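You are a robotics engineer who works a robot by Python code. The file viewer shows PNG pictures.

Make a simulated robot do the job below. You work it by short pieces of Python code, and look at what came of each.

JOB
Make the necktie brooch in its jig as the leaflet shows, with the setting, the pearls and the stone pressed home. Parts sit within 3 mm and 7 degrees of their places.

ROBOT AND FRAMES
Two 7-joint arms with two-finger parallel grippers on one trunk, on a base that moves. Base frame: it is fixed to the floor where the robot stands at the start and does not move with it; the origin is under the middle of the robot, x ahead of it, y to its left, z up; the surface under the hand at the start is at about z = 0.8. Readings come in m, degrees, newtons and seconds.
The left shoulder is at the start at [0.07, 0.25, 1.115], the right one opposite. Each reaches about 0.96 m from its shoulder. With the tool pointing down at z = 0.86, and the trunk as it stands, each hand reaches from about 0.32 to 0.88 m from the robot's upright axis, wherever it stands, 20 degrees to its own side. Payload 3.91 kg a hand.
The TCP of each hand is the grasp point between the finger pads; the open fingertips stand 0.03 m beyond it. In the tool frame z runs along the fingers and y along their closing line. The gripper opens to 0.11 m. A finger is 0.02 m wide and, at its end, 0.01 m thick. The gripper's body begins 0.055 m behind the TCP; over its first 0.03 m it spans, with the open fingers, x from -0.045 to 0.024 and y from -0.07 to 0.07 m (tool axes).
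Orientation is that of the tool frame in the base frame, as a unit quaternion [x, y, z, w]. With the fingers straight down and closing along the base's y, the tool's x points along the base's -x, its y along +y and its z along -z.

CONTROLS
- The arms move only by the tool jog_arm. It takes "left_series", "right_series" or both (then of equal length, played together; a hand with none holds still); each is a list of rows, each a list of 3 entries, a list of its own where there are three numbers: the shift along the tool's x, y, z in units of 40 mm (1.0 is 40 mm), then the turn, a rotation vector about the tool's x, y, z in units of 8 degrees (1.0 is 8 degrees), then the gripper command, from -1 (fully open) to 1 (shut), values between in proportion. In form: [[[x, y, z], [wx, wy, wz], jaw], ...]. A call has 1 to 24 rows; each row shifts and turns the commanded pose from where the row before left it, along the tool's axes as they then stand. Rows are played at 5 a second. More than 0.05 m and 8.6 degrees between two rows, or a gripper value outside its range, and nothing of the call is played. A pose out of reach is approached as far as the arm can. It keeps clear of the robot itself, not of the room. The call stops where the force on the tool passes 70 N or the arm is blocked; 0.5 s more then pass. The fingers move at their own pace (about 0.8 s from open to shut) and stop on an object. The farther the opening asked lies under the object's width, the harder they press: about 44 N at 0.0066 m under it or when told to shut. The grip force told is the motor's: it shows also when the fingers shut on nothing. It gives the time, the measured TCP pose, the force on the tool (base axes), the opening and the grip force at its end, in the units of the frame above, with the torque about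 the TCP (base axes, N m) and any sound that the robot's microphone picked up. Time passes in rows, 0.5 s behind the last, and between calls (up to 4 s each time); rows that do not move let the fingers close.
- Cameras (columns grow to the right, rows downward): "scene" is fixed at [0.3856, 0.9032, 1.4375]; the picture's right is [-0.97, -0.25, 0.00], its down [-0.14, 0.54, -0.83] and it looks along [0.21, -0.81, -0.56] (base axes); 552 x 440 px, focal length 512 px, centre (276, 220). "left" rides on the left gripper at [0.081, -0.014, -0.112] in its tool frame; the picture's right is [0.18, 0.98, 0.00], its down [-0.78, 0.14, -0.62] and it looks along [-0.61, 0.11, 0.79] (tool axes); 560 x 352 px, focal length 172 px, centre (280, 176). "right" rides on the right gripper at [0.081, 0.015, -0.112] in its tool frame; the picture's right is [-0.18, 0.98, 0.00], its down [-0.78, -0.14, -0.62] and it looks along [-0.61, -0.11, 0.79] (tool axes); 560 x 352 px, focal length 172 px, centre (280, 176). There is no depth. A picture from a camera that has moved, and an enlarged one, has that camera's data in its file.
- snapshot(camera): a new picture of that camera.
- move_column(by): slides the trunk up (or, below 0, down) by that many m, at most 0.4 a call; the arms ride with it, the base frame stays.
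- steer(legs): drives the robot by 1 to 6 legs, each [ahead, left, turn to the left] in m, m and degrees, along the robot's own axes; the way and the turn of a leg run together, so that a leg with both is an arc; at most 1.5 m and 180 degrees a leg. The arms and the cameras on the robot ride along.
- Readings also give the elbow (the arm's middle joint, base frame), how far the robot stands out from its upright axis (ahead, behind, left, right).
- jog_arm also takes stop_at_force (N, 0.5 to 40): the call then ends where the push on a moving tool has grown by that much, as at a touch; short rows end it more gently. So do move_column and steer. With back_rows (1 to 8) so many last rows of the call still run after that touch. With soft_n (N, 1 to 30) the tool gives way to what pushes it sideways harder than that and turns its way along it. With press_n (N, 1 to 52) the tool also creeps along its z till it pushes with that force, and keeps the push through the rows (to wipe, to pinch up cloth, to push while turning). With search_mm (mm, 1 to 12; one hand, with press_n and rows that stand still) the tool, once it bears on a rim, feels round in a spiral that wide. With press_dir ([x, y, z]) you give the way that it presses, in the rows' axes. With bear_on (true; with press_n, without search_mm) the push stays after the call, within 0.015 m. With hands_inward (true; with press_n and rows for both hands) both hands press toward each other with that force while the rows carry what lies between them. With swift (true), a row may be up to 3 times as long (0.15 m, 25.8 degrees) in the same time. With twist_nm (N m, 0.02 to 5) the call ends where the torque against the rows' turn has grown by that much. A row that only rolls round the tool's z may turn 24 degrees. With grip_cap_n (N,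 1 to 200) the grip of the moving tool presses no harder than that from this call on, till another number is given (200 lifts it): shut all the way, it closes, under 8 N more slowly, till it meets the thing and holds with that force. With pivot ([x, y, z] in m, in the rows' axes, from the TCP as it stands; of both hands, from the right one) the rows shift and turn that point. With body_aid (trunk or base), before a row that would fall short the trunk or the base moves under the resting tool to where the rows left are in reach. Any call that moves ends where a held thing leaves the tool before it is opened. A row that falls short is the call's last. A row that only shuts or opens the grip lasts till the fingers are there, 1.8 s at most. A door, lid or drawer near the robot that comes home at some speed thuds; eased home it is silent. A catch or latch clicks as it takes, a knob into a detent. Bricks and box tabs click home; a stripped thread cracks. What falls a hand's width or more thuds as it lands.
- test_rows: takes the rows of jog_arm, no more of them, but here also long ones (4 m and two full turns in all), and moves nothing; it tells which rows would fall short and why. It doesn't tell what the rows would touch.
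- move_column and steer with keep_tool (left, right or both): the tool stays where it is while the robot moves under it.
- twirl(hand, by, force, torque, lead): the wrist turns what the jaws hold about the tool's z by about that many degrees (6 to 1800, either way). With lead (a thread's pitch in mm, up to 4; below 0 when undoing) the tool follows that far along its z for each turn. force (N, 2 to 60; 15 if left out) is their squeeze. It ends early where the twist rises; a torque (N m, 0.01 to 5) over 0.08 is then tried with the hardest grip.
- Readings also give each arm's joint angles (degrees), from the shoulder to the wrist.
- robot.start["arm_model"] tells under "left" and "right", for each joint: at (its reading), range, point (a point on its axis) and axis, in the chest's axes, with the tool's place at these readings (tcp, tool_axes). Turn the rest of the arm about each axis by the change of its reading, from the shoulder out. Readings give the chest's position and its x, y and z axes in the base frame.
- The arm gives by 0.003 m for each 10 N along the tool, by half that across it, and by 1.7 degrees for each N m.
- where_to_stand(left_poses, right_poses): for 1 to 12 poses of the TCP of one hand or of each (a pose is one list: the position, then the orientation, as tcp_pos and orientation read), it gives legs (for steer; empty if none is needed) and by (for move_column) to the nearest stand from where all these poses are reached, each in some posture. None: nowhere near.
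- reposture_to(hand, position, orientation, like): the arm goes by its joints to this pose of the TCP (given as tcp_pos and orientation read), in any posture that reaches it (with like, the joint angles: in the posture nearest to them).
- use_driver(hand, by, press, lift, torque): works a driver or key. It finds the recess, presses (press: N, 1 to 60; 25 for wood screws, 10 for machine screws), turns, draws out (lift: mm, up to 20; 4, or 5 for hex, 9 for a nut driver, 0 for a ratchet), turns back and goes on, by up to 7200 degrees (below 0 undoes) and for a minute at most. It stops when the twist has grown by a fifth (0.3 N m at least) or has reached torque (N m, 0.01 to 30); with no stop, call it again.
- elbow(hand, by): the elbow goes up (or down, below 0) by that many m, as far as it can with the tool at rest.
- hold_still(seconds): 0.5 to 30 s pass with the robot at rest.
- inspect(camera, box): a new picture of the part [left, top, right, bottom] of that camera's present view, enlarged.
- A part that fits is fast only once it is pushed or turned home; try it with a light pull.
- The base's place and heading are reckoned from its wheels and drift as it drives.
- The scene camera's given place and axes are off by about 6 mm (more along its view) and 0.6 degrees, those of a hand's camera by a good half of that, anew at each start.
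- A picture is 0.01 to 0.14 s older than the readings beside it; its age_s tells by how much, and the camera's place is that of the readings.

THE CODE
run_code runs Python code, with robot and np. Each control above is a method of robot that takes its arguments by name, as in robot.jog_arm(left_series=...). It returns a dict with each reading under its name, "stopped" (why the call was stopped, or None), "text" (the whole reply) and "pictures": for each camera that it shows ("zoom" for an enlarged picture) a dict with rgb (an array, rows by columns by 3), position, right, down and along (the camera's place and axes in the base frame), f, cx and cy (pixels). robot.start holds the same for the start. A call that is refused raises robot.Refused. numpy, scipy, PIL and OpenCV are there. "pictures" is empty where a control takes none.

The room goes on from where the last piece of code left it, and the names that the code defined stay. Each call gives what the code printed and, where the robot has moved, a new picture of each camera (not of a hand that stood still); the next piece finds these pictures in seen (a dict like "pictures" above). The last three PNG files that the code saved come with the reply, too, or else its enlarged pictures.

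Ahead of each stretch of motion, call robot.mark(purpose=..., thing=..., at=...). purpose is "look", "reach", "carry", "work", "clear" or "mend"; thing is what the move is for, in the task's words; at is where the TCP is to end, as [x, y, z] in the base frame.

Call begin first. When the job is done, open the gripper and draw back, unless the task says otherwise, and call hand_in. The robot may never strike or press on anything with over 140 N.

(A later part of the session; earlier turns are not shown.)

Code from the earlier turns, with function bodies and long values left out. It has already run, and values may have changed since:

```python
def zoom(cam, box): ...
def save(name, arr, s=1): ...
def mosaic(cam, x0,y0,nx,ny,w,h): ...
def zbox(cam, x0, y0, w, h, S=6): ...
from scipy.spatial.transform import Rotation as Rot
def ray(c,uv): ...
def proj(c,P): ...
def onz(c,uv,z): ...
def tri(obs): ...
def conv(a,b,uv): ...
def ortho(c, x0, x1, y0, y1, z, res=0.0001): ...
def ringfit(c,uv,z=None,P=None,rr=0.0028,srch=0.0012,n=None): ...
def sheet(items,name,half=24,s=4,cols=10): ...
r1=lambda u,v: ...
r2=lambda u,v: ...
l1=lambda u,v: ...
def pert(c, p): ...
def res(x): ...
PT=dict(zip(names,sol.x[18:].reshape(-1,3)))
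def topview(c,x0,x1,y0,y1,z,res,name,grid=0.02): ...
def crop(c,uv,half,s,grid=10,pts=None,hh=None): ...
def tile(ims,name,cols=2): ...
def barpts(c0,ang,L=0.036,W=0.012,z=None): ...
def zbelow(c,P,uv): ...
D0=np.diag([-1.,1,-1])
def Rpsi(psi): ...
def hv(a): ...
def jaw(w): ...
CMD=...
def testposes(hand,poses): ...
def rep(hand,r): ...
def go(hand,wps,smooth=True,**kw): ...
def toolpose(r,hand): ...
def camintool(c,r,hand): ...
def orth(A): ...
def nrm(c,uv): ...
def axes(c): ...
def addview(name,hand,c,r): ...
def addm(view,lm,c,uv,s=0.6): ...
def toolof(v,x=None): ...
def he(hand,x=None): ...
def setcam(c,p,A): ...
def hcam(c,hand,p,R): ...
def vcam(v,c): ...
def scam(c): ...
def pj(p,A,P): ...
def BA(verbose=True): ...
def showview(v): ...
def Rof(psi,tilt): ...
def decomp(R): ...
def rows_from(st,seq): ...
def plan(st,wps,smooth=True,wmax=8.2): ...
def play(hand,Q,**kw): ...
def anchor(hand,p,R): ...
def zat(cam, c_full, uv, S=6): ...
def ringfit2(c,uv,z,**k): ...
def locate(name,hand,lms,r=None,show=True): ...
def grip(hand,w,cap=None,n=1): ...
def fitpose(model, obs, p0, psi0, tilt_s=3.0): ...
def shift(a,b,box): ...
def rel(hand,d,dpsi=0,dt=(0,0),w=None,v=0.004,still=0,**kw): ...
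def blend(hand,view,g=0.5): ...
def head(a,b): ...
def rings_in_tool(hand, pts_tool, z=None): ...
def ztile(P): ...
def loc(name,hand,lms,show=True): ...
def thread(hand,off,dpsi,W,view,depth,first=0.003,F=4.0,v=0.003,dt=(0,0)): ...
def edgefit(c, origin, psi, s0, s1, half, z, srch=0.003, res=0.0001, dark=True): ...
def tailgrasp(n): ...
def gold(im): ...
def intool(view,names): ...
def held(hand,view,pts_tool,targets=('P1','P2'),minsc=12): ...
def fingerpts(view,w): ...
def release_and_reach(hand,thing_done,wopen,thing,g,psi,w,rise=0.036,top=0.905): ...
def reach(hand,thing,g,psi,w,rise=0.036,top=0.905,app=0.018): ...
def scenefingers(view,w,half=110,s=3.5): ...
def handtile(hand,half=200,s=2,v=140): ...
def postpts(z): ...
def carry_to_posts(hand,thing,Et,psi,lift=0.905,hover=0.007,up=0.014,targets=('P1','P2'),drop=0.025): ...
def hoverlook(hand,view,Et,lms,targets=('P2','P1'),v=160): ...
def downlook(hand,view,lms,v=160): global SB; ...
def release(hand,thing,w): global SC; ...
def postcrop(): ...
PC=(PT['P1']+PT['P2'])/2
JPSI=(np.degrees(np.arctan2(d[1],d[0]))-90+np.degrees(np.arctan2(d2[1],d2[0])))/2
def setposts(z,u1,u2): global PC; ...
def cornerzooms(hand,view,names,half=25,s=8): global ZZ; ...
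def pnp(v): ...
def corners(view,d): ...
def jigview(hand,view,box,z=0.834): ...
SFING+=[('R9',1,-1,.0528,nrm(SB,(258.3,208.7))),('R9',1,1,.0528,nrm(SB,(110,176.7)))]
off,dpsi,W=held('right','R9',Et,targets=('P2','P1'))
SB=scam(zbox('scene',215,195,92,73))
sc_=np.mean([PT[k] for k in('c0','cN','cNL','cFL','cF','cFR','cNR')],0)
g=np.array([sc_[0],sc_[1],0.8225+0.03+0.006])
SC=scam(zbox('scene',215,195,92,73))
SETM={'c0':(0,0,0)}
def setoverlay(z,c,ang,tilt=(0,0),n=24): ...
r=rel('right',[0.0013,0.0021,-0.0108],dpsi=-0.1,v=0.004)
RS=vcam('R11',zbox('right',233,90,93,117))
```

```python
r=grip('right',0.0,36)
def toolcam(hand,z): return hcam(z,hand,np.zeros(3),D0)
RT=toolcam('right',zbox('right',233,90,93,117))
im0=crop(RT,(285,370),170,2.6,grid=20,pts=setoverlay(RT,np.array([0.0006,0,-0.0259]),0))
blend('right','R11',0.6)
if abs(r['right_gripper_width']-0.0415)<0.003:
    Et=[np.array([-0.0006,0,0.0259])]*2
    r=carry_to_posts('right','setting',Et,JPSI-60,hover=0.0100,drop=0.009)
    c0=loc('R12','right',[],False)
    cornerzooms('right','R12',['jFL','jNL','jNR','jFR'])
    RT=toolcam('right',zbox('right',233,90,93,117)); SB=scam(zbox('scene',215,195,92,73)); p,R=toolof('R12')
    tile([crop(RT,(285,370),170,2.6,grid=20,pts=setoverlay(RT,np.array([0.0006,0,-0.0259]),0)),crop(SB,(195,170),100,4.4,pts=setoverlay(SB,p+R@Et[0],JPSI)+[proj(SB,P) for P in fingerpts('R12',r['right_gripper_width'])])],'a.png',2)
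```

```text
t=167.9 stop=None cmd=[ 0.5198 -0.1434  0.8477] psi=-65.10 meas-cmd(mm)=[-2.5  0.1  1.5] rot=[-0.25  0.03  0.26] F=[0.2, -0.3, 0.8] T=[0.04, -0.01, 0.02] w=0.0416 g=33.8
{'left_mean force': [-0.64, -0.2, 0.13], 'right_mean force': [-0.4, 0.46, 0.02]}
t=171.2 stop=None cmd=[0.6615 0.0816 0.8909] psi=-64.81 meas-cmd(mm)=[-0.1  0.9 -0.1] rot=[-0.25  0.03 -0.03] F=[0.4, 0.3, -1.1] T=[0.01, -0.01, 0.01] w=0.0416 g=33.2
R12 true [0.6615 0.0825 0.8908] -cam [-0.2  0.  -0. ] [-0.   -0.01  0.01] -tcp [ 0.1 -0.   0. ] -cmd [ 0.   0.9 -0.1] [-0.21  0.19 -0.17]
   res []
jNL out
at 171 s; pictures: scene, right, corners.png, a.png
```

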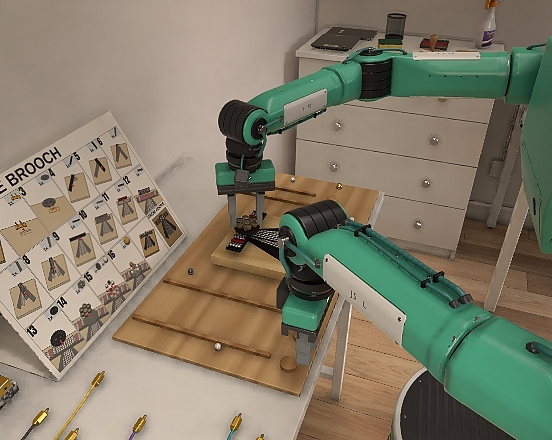

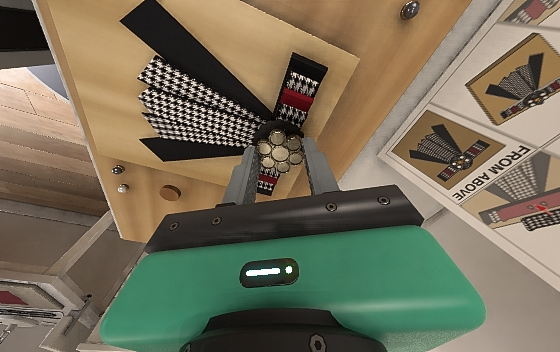

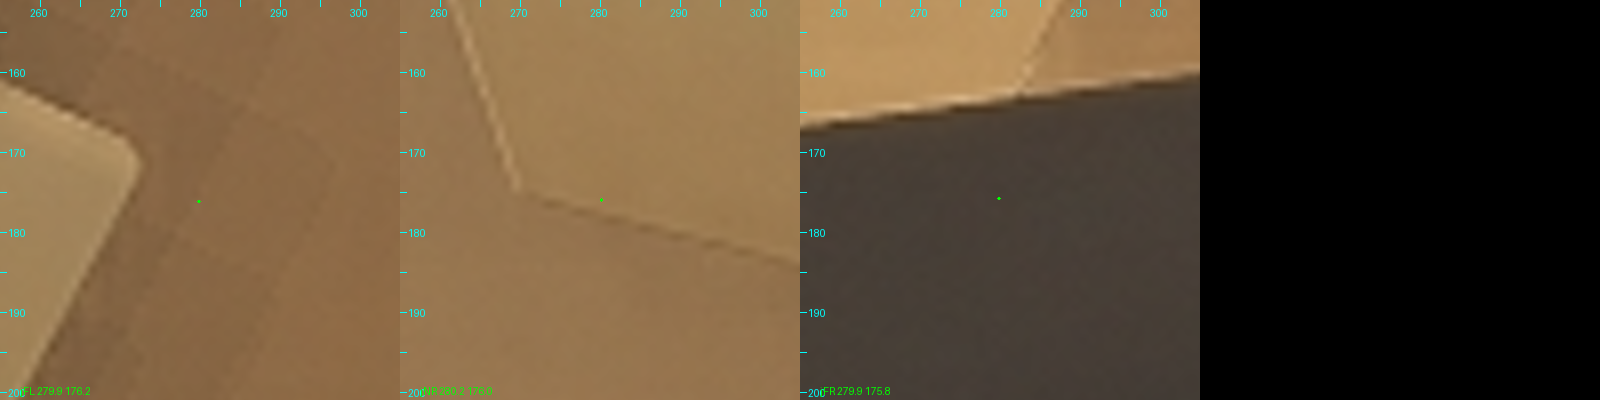

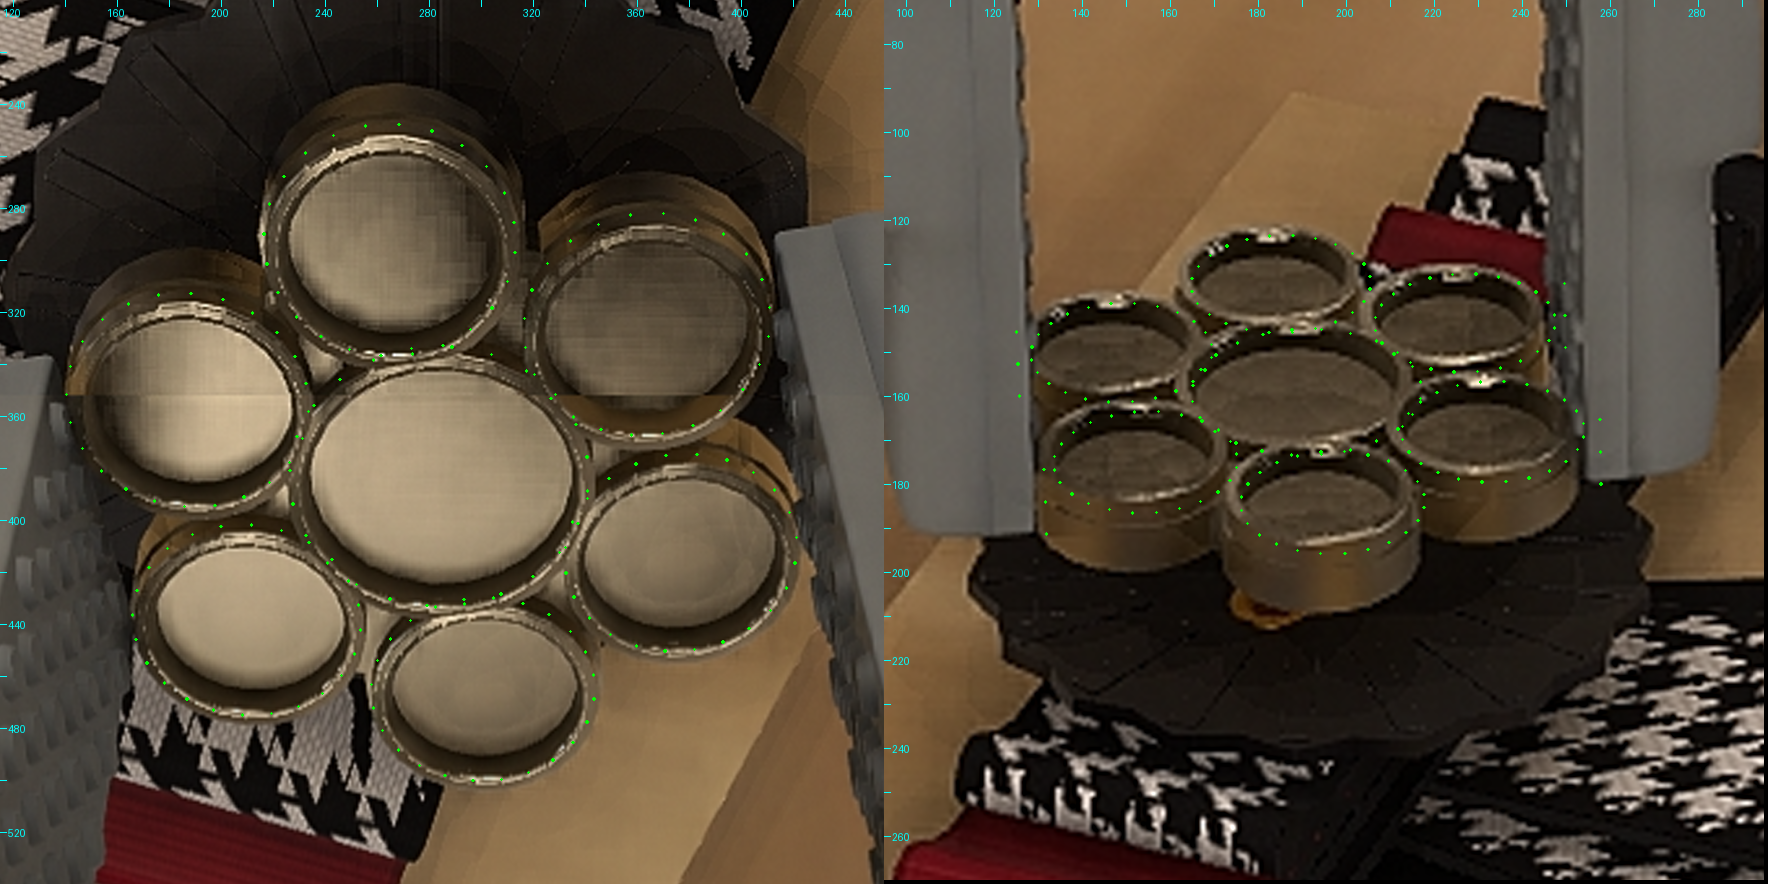

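```python
SFING+=[('R12',1,-1,.0416,nrm(SB,(254.5,179))),('R12',1,1,.0416,nrm(SB,(129,191.5)))]
corners('R12',{'jFL':(273,170.5),'jNR':(269.7,175.3)})
ch=vcam('R12',RT)
so={'cFR':(182.3,133.0),'cF':(147.0,148.6),'cFL':(151.8,172.5),'cNL':(194.3,182.3),'cN':(230.5,166.1),'cNR':(224.8,141.4),'c0':(188.4,157.7)}
ho={'cNL':(266.2,295),'cFL':(364.2,328.5),'cF':(377.3,415),'cFR':(300.4,467.3),'cNR':(210.4,440),'cN':(186.5,356.5),'c0':(285,385)}
xs=fitpose(SETM,[(SB,k,np.array(u)) for k,u in so.items()]+[(ch,k,np.array(u)) for k,u in ho.items()],PC+[0,0,.01],JPSI,tilt_s=1.0)
p,R=toolof('R12'); SETT=R.T@(xs[:3]-p)
print('off',(xs[:3]-PC)*1000,'tool',SETT*1000,'ang',xs[3]-JPSI)
tile([crop(ch,(285,370),170,2.6,grid=20,pts=setoverlay(ch,xs[:3],xs[3],xs[4:6])),crop(SB,(195,170),100,4.4,pts=setoverlay(SB,xs[:3],xs[3],xs[4:6]))],'a.png',2)
```

```text
R12 true [0.6628 0.0822 0.8905] -cam [ 1.1 -0.3 -0.3] [ 0.01 -0.06 -0.01] -tcp [ 1.4 -0.3 -0.3] -cmd [ 1.3  0.6 -0.5] [-0.2   0.14 -0.18]
   res [ 0.2  0.2  0.3 -0.5  0.1  1.  -0.4 -0.5]
pose [ 0.6629  0.0817  0.8653 -5.1775  0.4143  0.1885] res [-0.1  0.2 -1.2 -0.2 -0.9  0.5 -1.  -0.1 -0.6  0.3 -0.9  0.6 -0.7 -0.3 -1.   0.1  0.3 -0.7 -0.3  0.2  0.2 -0.2 -0.9  0.3  0.4 -0.4 -1.1  1.3  0.4  0.2]
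off [ 1.2065  0.6361 10.2225] tool [-0.4432  0.0314 25.2104] ang -0.3705358588747245
at 171 s; pictures: a.png
```

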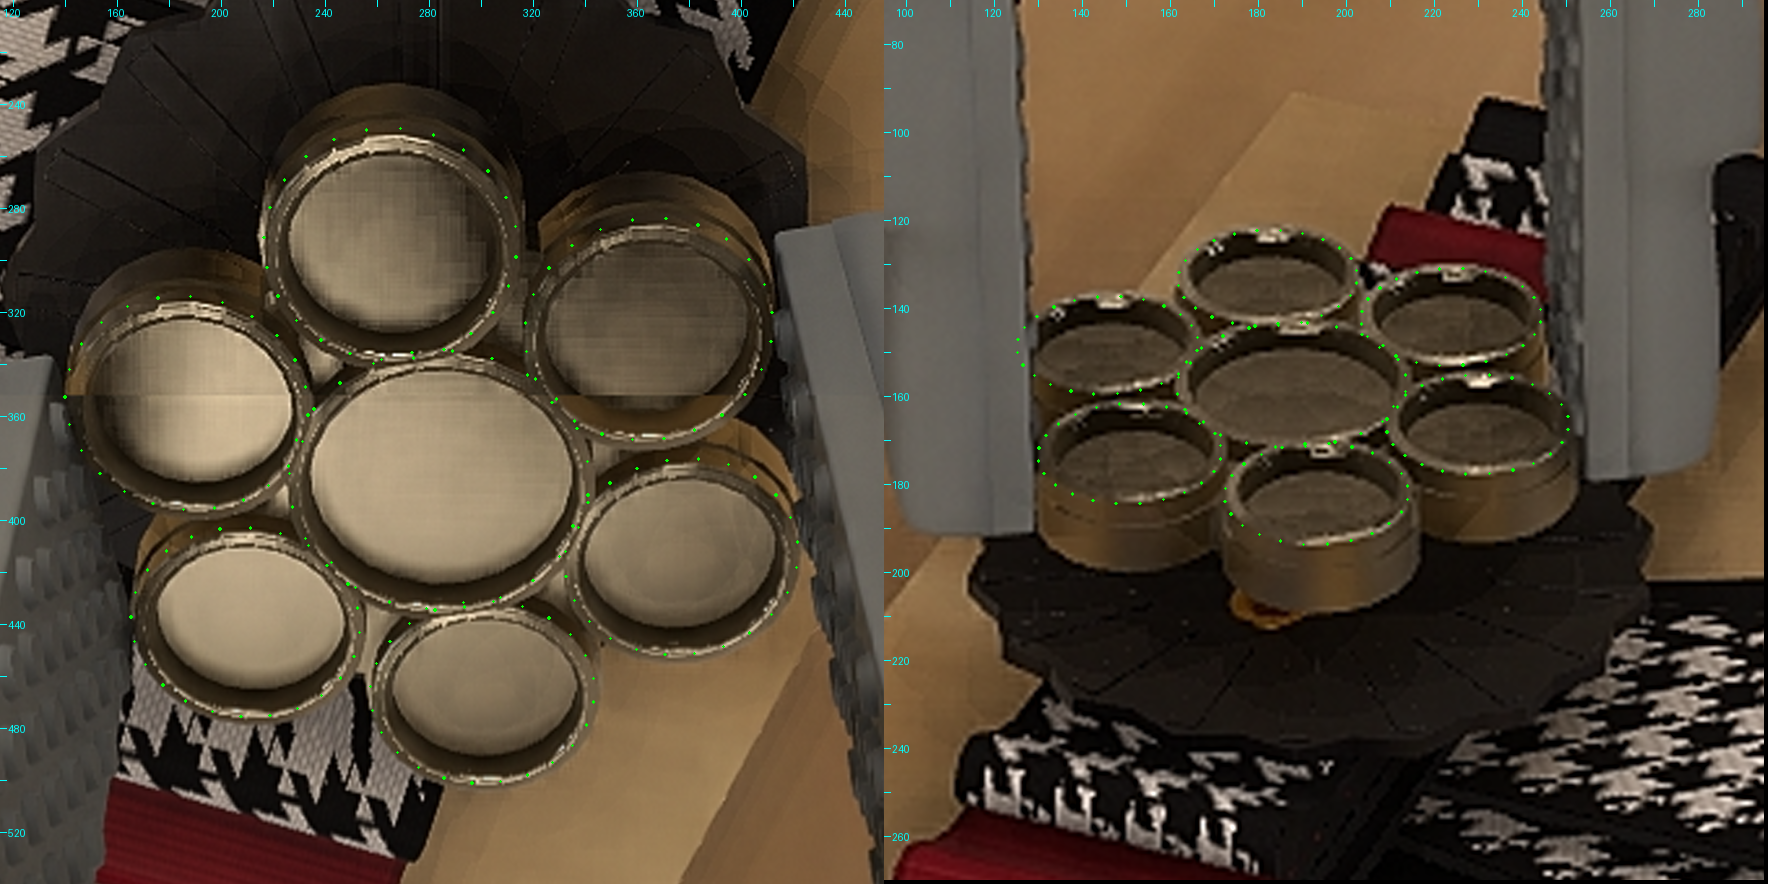

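```python
off=xs[:3]-PC
r=thread('right',off,-0.3,[xs[:3]],'R12',0.0115,first=0.0018,v=0.0013,F=4.0)
print(r['text'][:330])
def scenesetting(c=None,ang=None):
    global SB
    SB=scam(zbox('scene',215,195,92,73))
    pts=setoverlay(SB,c,JPSI if ang is None else ang) if c is not None else None
    return crop(SB,(195,190),100,4.4,pts=pts)
c0=loc('R13','right',[],False); p,R=toolof('R13')
RT=toolcam('right',zbox('right',233,90,93,117))
tile([crop(RT,(285,370),170,2.6,grid=20,pts=setoverlay(RT,D0@SETT,0)),scenesetting(p+R@SETT)],'a.png')
```

```text
t=173.3 stop=stopped in row 8 (right hand): the force on the tool changed by as much as was asked; the commanded pose now lies on the row's line, as far along as the tool got cmd=[0.6603 0.081  0.8794] psi=-64.51 meas-cmd(mm)=[-1.2  0.1  5.1] rot=[-0.23  0.28  0.08] F=[0.5, -0.5, 0.1] T=[0.01, 0.01, -0.03] w=0.0416 g=33.1
{'heard': 'snap'}
time: 173.3
left_tcp_pos: [0.4695, 0.3907, 0.8891]
left_orientation: [0.042, 0.999, -0.001, 0.001]
left_ft_force: [0.2, 0.6, 0.3]
left_ft_torque: [-0.01, -0.03, 0.0]
left_gripper_width: 0.0243
left_grasp_force: 0.1
left_joint angles: [86.3, 75.8, -92.0, 120.2, 86.3, -85.4, 39.7]
left_elbow: [0.1861, 0.6319, 1.11]
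right_tcp_pos: 
R13 true [0.6594 0.081  0.8844] -cam [-0.5  0.2  0.2] [-0.01  0.01  0.  ] -tcp [ 0.3 -0.1 -0.1] -cmd [-0.9  0.   4.9] [-0.13  0.22  0.05]
   res []
at 173 s; pictures: scene, right, a.png
```

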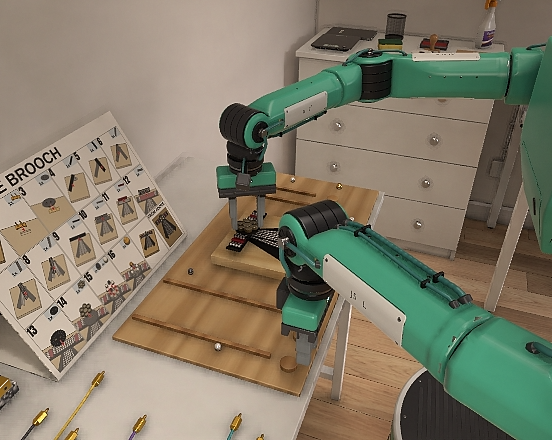

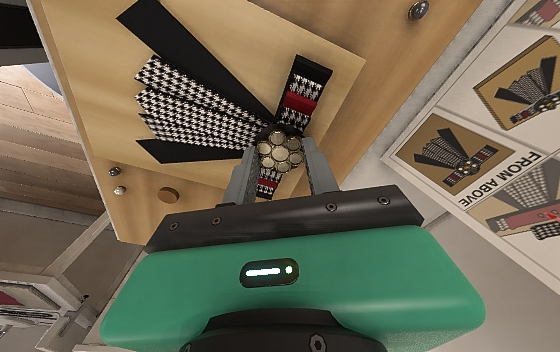

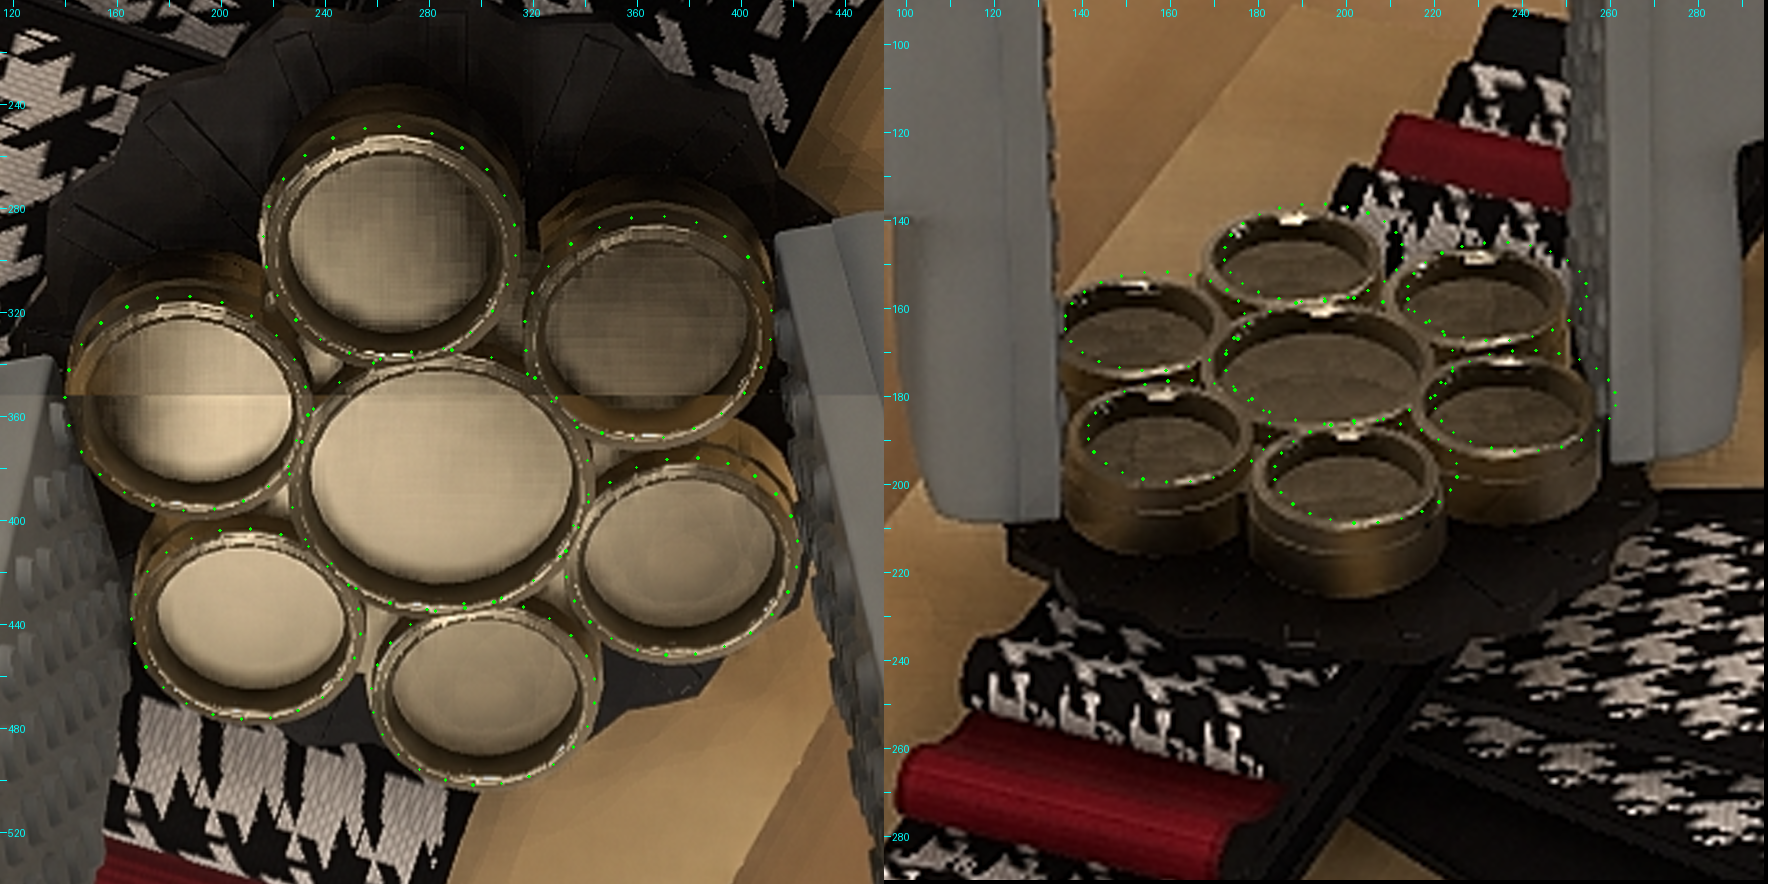

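```python
def press(hand,N,n=7,**kw):
    st=CMD[hand]; q=np.r_[st['p'],st['psi'],st['w'],st['tilt']]
    r=play(hand,np.array([q]*n),press_n=N,**kw); return r
CMD['right']['p'][2]=0.8843
robot.mark(purpose='work',thing='setting',at=[0.66,0.081,0.882])
r=press('right',18)
print([l for l in r['text'].split('\n') if not l.startswith('left')])
c0=loc('R14','right',[],False); p,R=toolof('R14')
RT=toolcam('right',zbox('right',233,90,93,117))
tile([crop(RT,(285,370),170,2.6,grid=20,pts=setoverlay(RT,D0@SETT,0)),scenesetting(np.r_[PC[:2],0.8588])],'a.png')
```

```text
t=174.8 stop=None cmd=[0.6603 0.081  0.8843] psi=-64.51 meas-cmd(mm)=[ 0.   0.4 -1.7] rot=[-0.19  0.12 -0.01] F=[-1.0, -1.3, 18.3] T=[-0.08, 0.07, 0.02] w=0.0416 g=33.4
{'left_mean force': [0.03, -0.02, -0.13], 'right_mean force': [-1.03, -0.66, 15.16]}
['time: 174.8', 'right_tcp_pos: [0.6603, 0.0814, 0.8826]', 'right_orientation: [0.534, 0.846, -0.002, 0.0]', 'right_ft_force: [-1.0, -1.3, 18.3]', 'right_mean force: [-1.03, -0.66, 15.16]', 'right_ft_torque: [-0.08, 0.07, 0.02]', 'right_gripper_width: 0.0416', 'right_grasp_force: 33.4', 'right_joint angles: [85.4, 1.1, -89.5, 63.2, -94.4, 88.3, -53.3]', 'right_elbow: [0.4696, -0.2381, 1.089]', "right joints allow a turn about the tool's z of: [230.0, -110.0]", 'trunk travel left (down, up): [-0.555, 0.385]', 'robot x, y, heading: [-0.002, -0.0001, 0.1]', 'stands out: [0.722, 0.29, 0.708, 0.311]', 'chest position: [0.002, 0.0012, 1.1191]', 'chest axes: [[1.0, 0.0, -0.002], [0.0, 1.0, -0.0016], [0.002, 0.0016, 1.0]]']
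R14 true [0.6602 0.0818 0.8827] -cam [ 0.1 -0.6 -0.1] [-0.01  0.01 -0.  ] -tcp [-0.1  0.4  0.1] -cmd [-0.   0.8 -1.6] [-0.11  0.04  0.03]
   res []
at 175 s; pictures: scene, a.png
```

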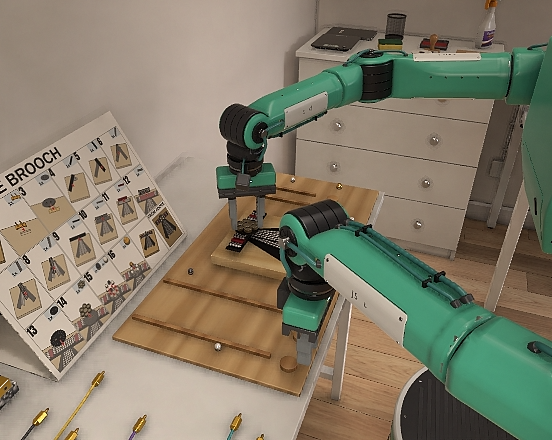

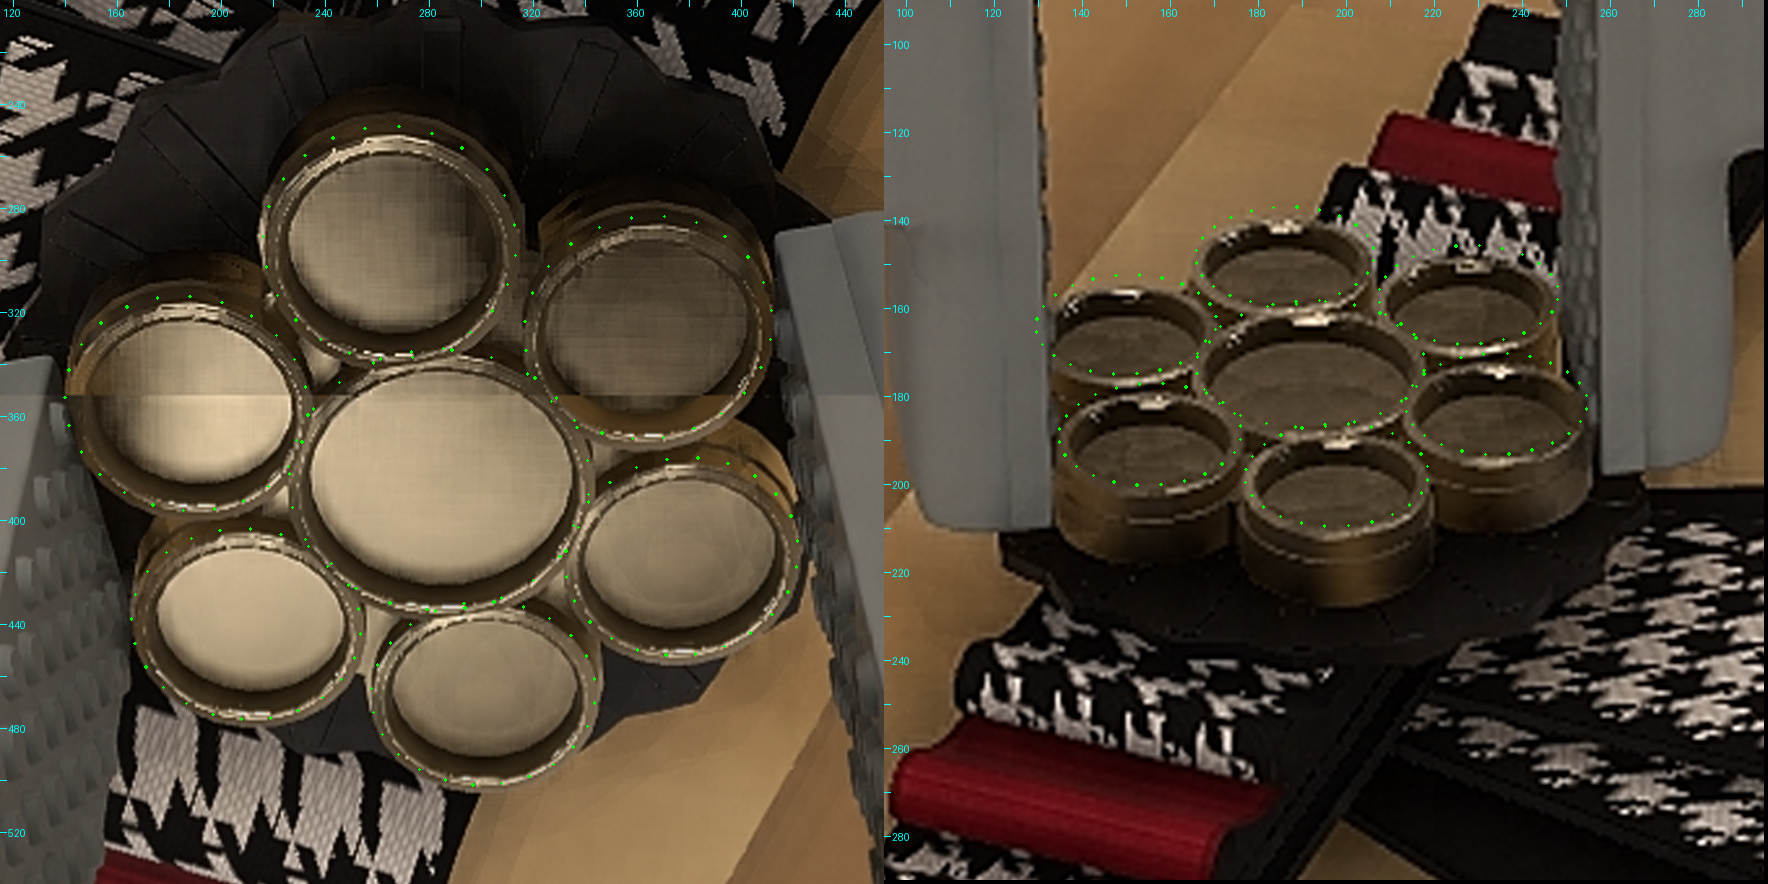

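```python
SBp=SB
CMD['right']['p'][2]=0.8828
r=rel('right',[0,0,0.0018],v=0.001,stop_at_force=3.0)
im=scenesetting(np.r_[PC[:2],0.8577])
for nm,box in(('bow near',(90,235,190,300)),('setting',(140,150,250,215)),('felt/tail',(225,205,290,280))): print(nm,shift(SBp,SB,box))
tile([crop(SBp,(195,190),100,4.4,pts=setoverlay(SBp,np.r_[PC[:2],0.8577],JPSI)),im],'a.png')
```

```text
t=175.7 stop=stopped in row 2 (right hand): the force on the tool changed by as much as was asked; the commanded pose now lies on the row's line, as far along as the tool got cmd=[0.6603 0.081  0.8846] psi=-64.51 meas-cmd(mm)=[ 1.1  0.5 -1.7] rot=[-0.23  0.28  0.08] F=[0.4, 0.6, -0.1] T=[0.01, 0.0, 0.0] w=0.0416 g=33.9
bow near ((-0.5067511542634691, -0.8495805767659732), 0.9195729925897387)
setting ((0.5930129975274525, -2.077952012651963), 0.881352577386079)
felt/tail ((-0.25708110323335376, 0.12402698485306018), 0.9916916605278298)
at 176 s; pictures: scene, a.png
```

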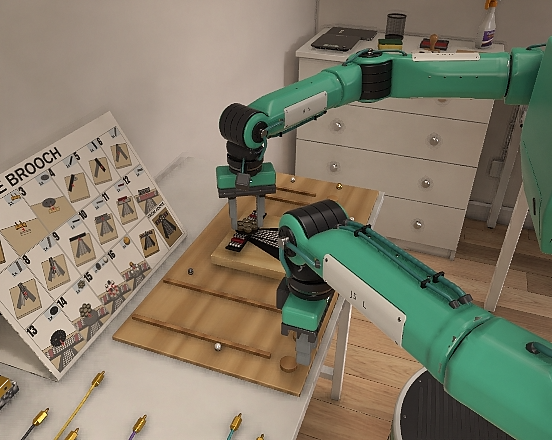

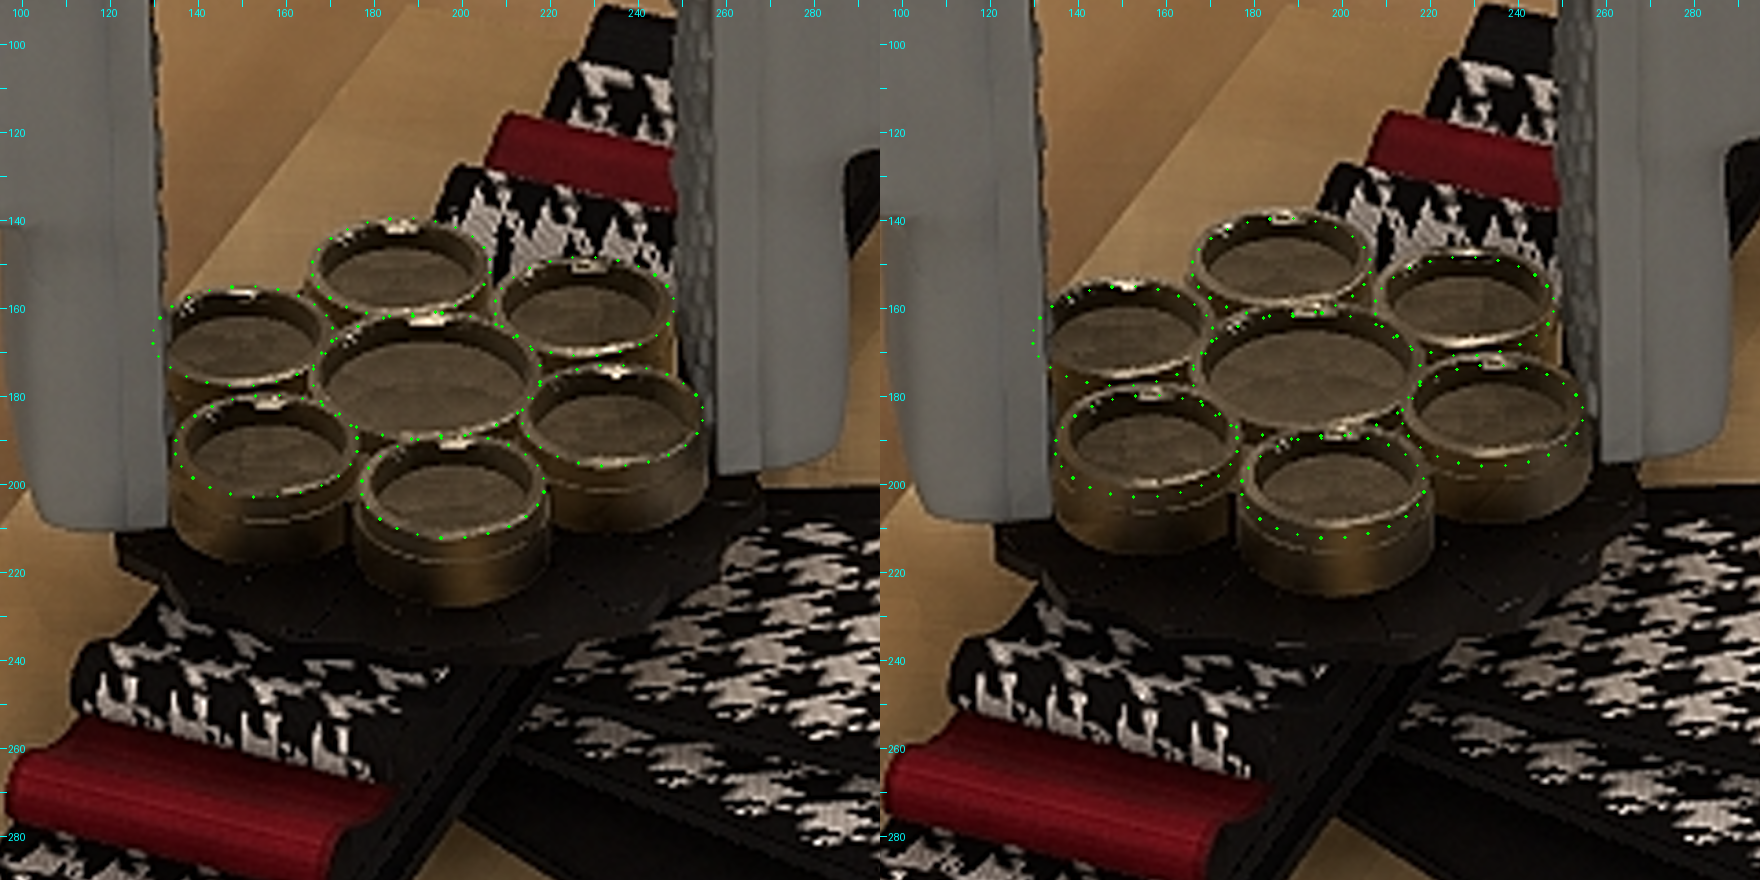

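```python
SBp=SB
CMD['right']['p'][2]=0.8838
r=rel('right',[0,0,0.0016],v=0.001,stop_at_force=4.0)
im=scenesetting(np.r_[PC[:2],0.8586])
for nm,box in(('bow near',(90,235,190,300)),('setting',(140,150,250,215)),('felt/tail',(225,205,290,280))): print(nm,shift(SBp,SB,box))
tile([crop(SBp,(195,190),100,4.4,pts=setoverlay(SBp,np.r_[PC[:2],0.8586],JPSI)),im],'a.png')
```

```text
t=176.6 stop=None cmd=[0.6603 0.081  0.8854] psi=-64.51 meas-cmd(mm)=[-0.2 -0.4 -0.4] rot=[-0.04  0.16  0.08] F=[-0.5, 1.5, -1.0] T=[0.02, -0.01, 0.02] w=0.0416 g=32.9
bow near ((1.598597248289181, -2.024972988960805), 0.7356387575467428)
setting ((1.1516607201484206, -2.099500184045411), 0.9301524100480256)
felt/tail ((0.6083600819151442, -1.0994905450906458), 0.7933503242775246)
at 177 s; pictures: scene, a.png
```

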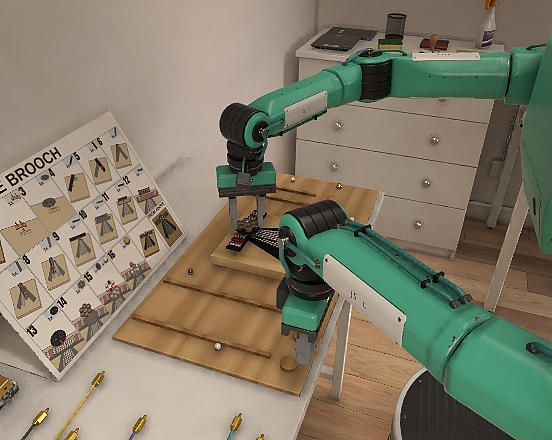

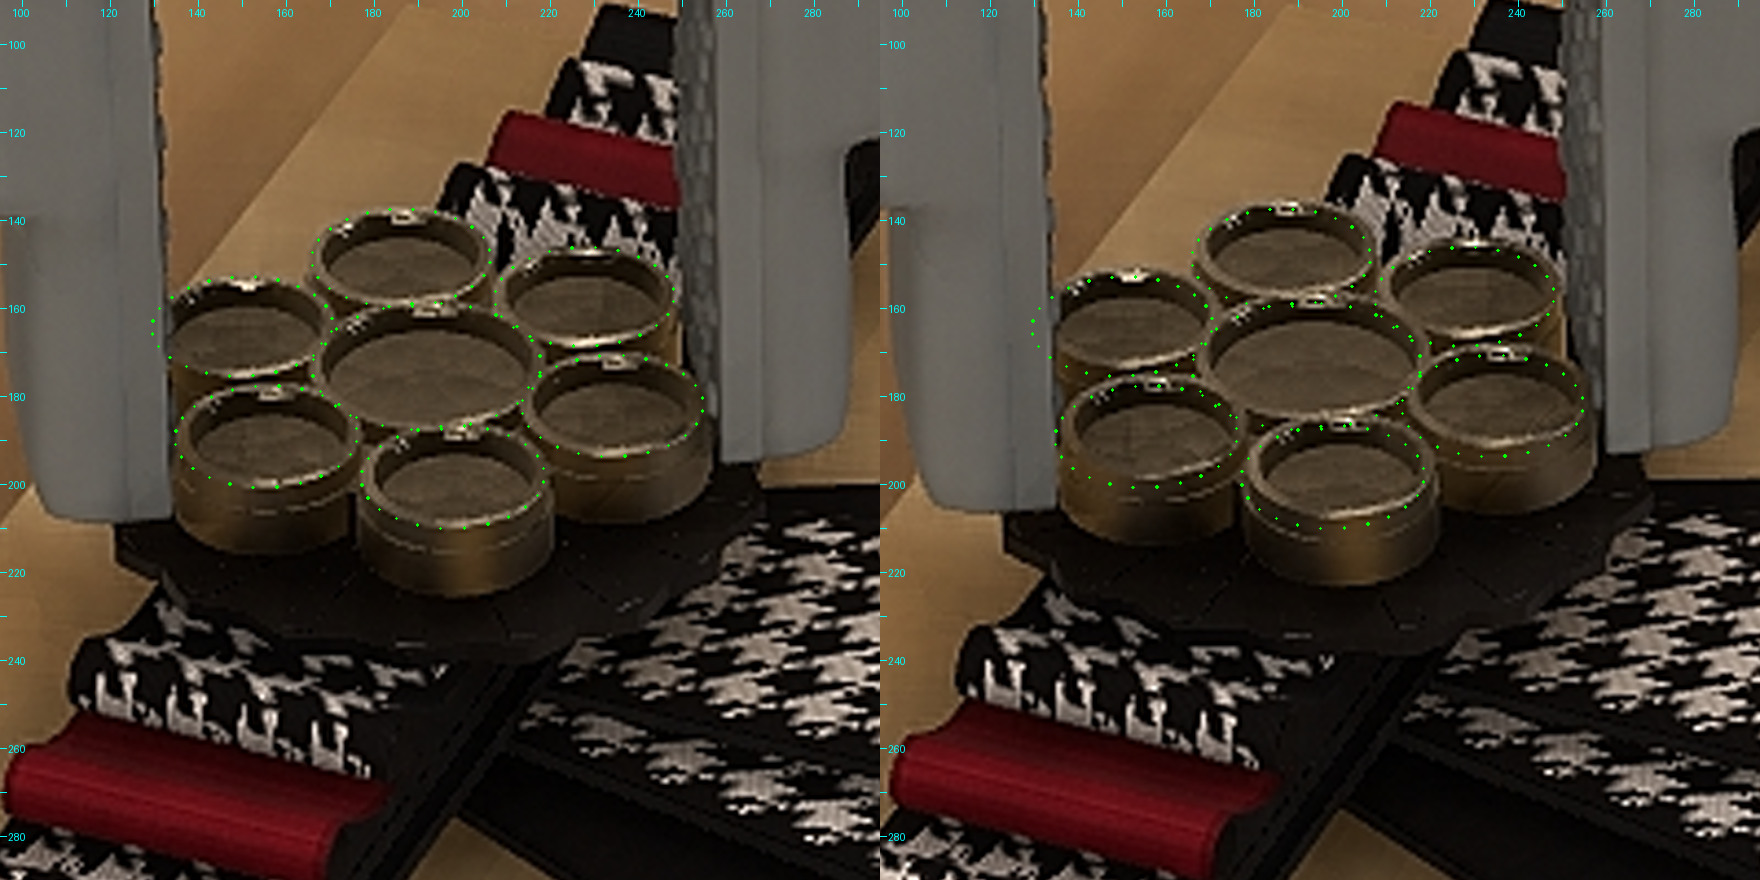

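```python
r=rel('right',[0.0004,0,-0.0035],v=0.001,stop_at_force=3.0)
CMD['right']['p']=np.array([0.6610,0.0812,0.8835])
release('right','setting',0.053)
print({k:PT[k] for k in('wp1','wp2','wp3','wp4','dp1','dp2')})
g=np.r_[PT['wp3'][:2],0.8087+0.03+0.018]
r=reach('right','white pearl',g,-5,0.026,rise=0.02,top=0.905,app=0.012)
c0=loc('R15','right',[],False)
SE=scam(zbox('scene',205,195,138,73))
zp=vcam('R15',zbox('right',233,90,93,58))
tile([crop(SE,(252,175),80,5,pts=setoverlay(SE,np.r_[PC[:2],0.8586],JPSI)),crop(zp,proj(zp,PT['wp3']),80,5,pts=[proj(zp,PT['wp3'])]),scenefingers('R15',r['right_gripper_width'],80,5)],'a.png')
```

```text
t=178.3 stop=stopped in row 4 (right hand): the force on the tool changed by as much as was asked; the commanded pose now lies on the row's line, as far along as the tool got cmd=[0.6607 0.081  0.8819] psi=-64.51 meas-cmd(mm)=[2.  0.5 0.7] rot=[-0.13  0.22  0.08] F=[-1.2, 0.5, -0.2] T=[0.02, 0.06, -0.02] w=0.0416 g=33.2
t=178.8 stop=None cmd=[0.661  0.0812 0.8835] psi=-64.51 meas-cmd(mm)=[-1.3  0.4 -0.3] rot=[-0.28 -0.23  0.08] F=[0.8, 0.4, 0.1] T=[-0.01, 0.01, 0.03] w=0.0533 g=0.1
{'left_mean force': [-0.09, -0.12, 0.12], 'right_mean force': [-0.4, 0.36, 0.33]}
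{'wp1': array([0.6173, 0.3751, 0.8166]), 'wp2': array([ 0.7424, -0.1483,  0.8154]), 'wp3': array([ 0.6326, -0.2076,  0.8157]), 'wp4': array([ 0.4612, -0.0634,  0.8164]), 'dp1': array([0.7367, 0.2064, 0.815 ]), 'dp2': array([ 0.4643, -0.0275,  0.8159])}
t=182.0 stop=None cmd=[ 0.6326 -0.2076  0.8567] psi=-5.00 meas-cmd(mm)=[-0.3 -0.7 -0.3] rot=[ 0.11 -0.12 -0.04] F=[0.5, 0.4, 0.1] T=[0.01, 0.01, -0.03] w=0.026 g=0.0
R15 true [ 0.6316 -0.2082  0.8563] -cam [ 1.1 -0.1  0.2] [-0.01 -0.01 -0.01] -tcp [-0.7  0.1 -0.1] -cmd [-1.  -0.7 -0.4] [0.27 0.02 0.03]
   res []
at 182 s; pictures: scene, right, a.png
```

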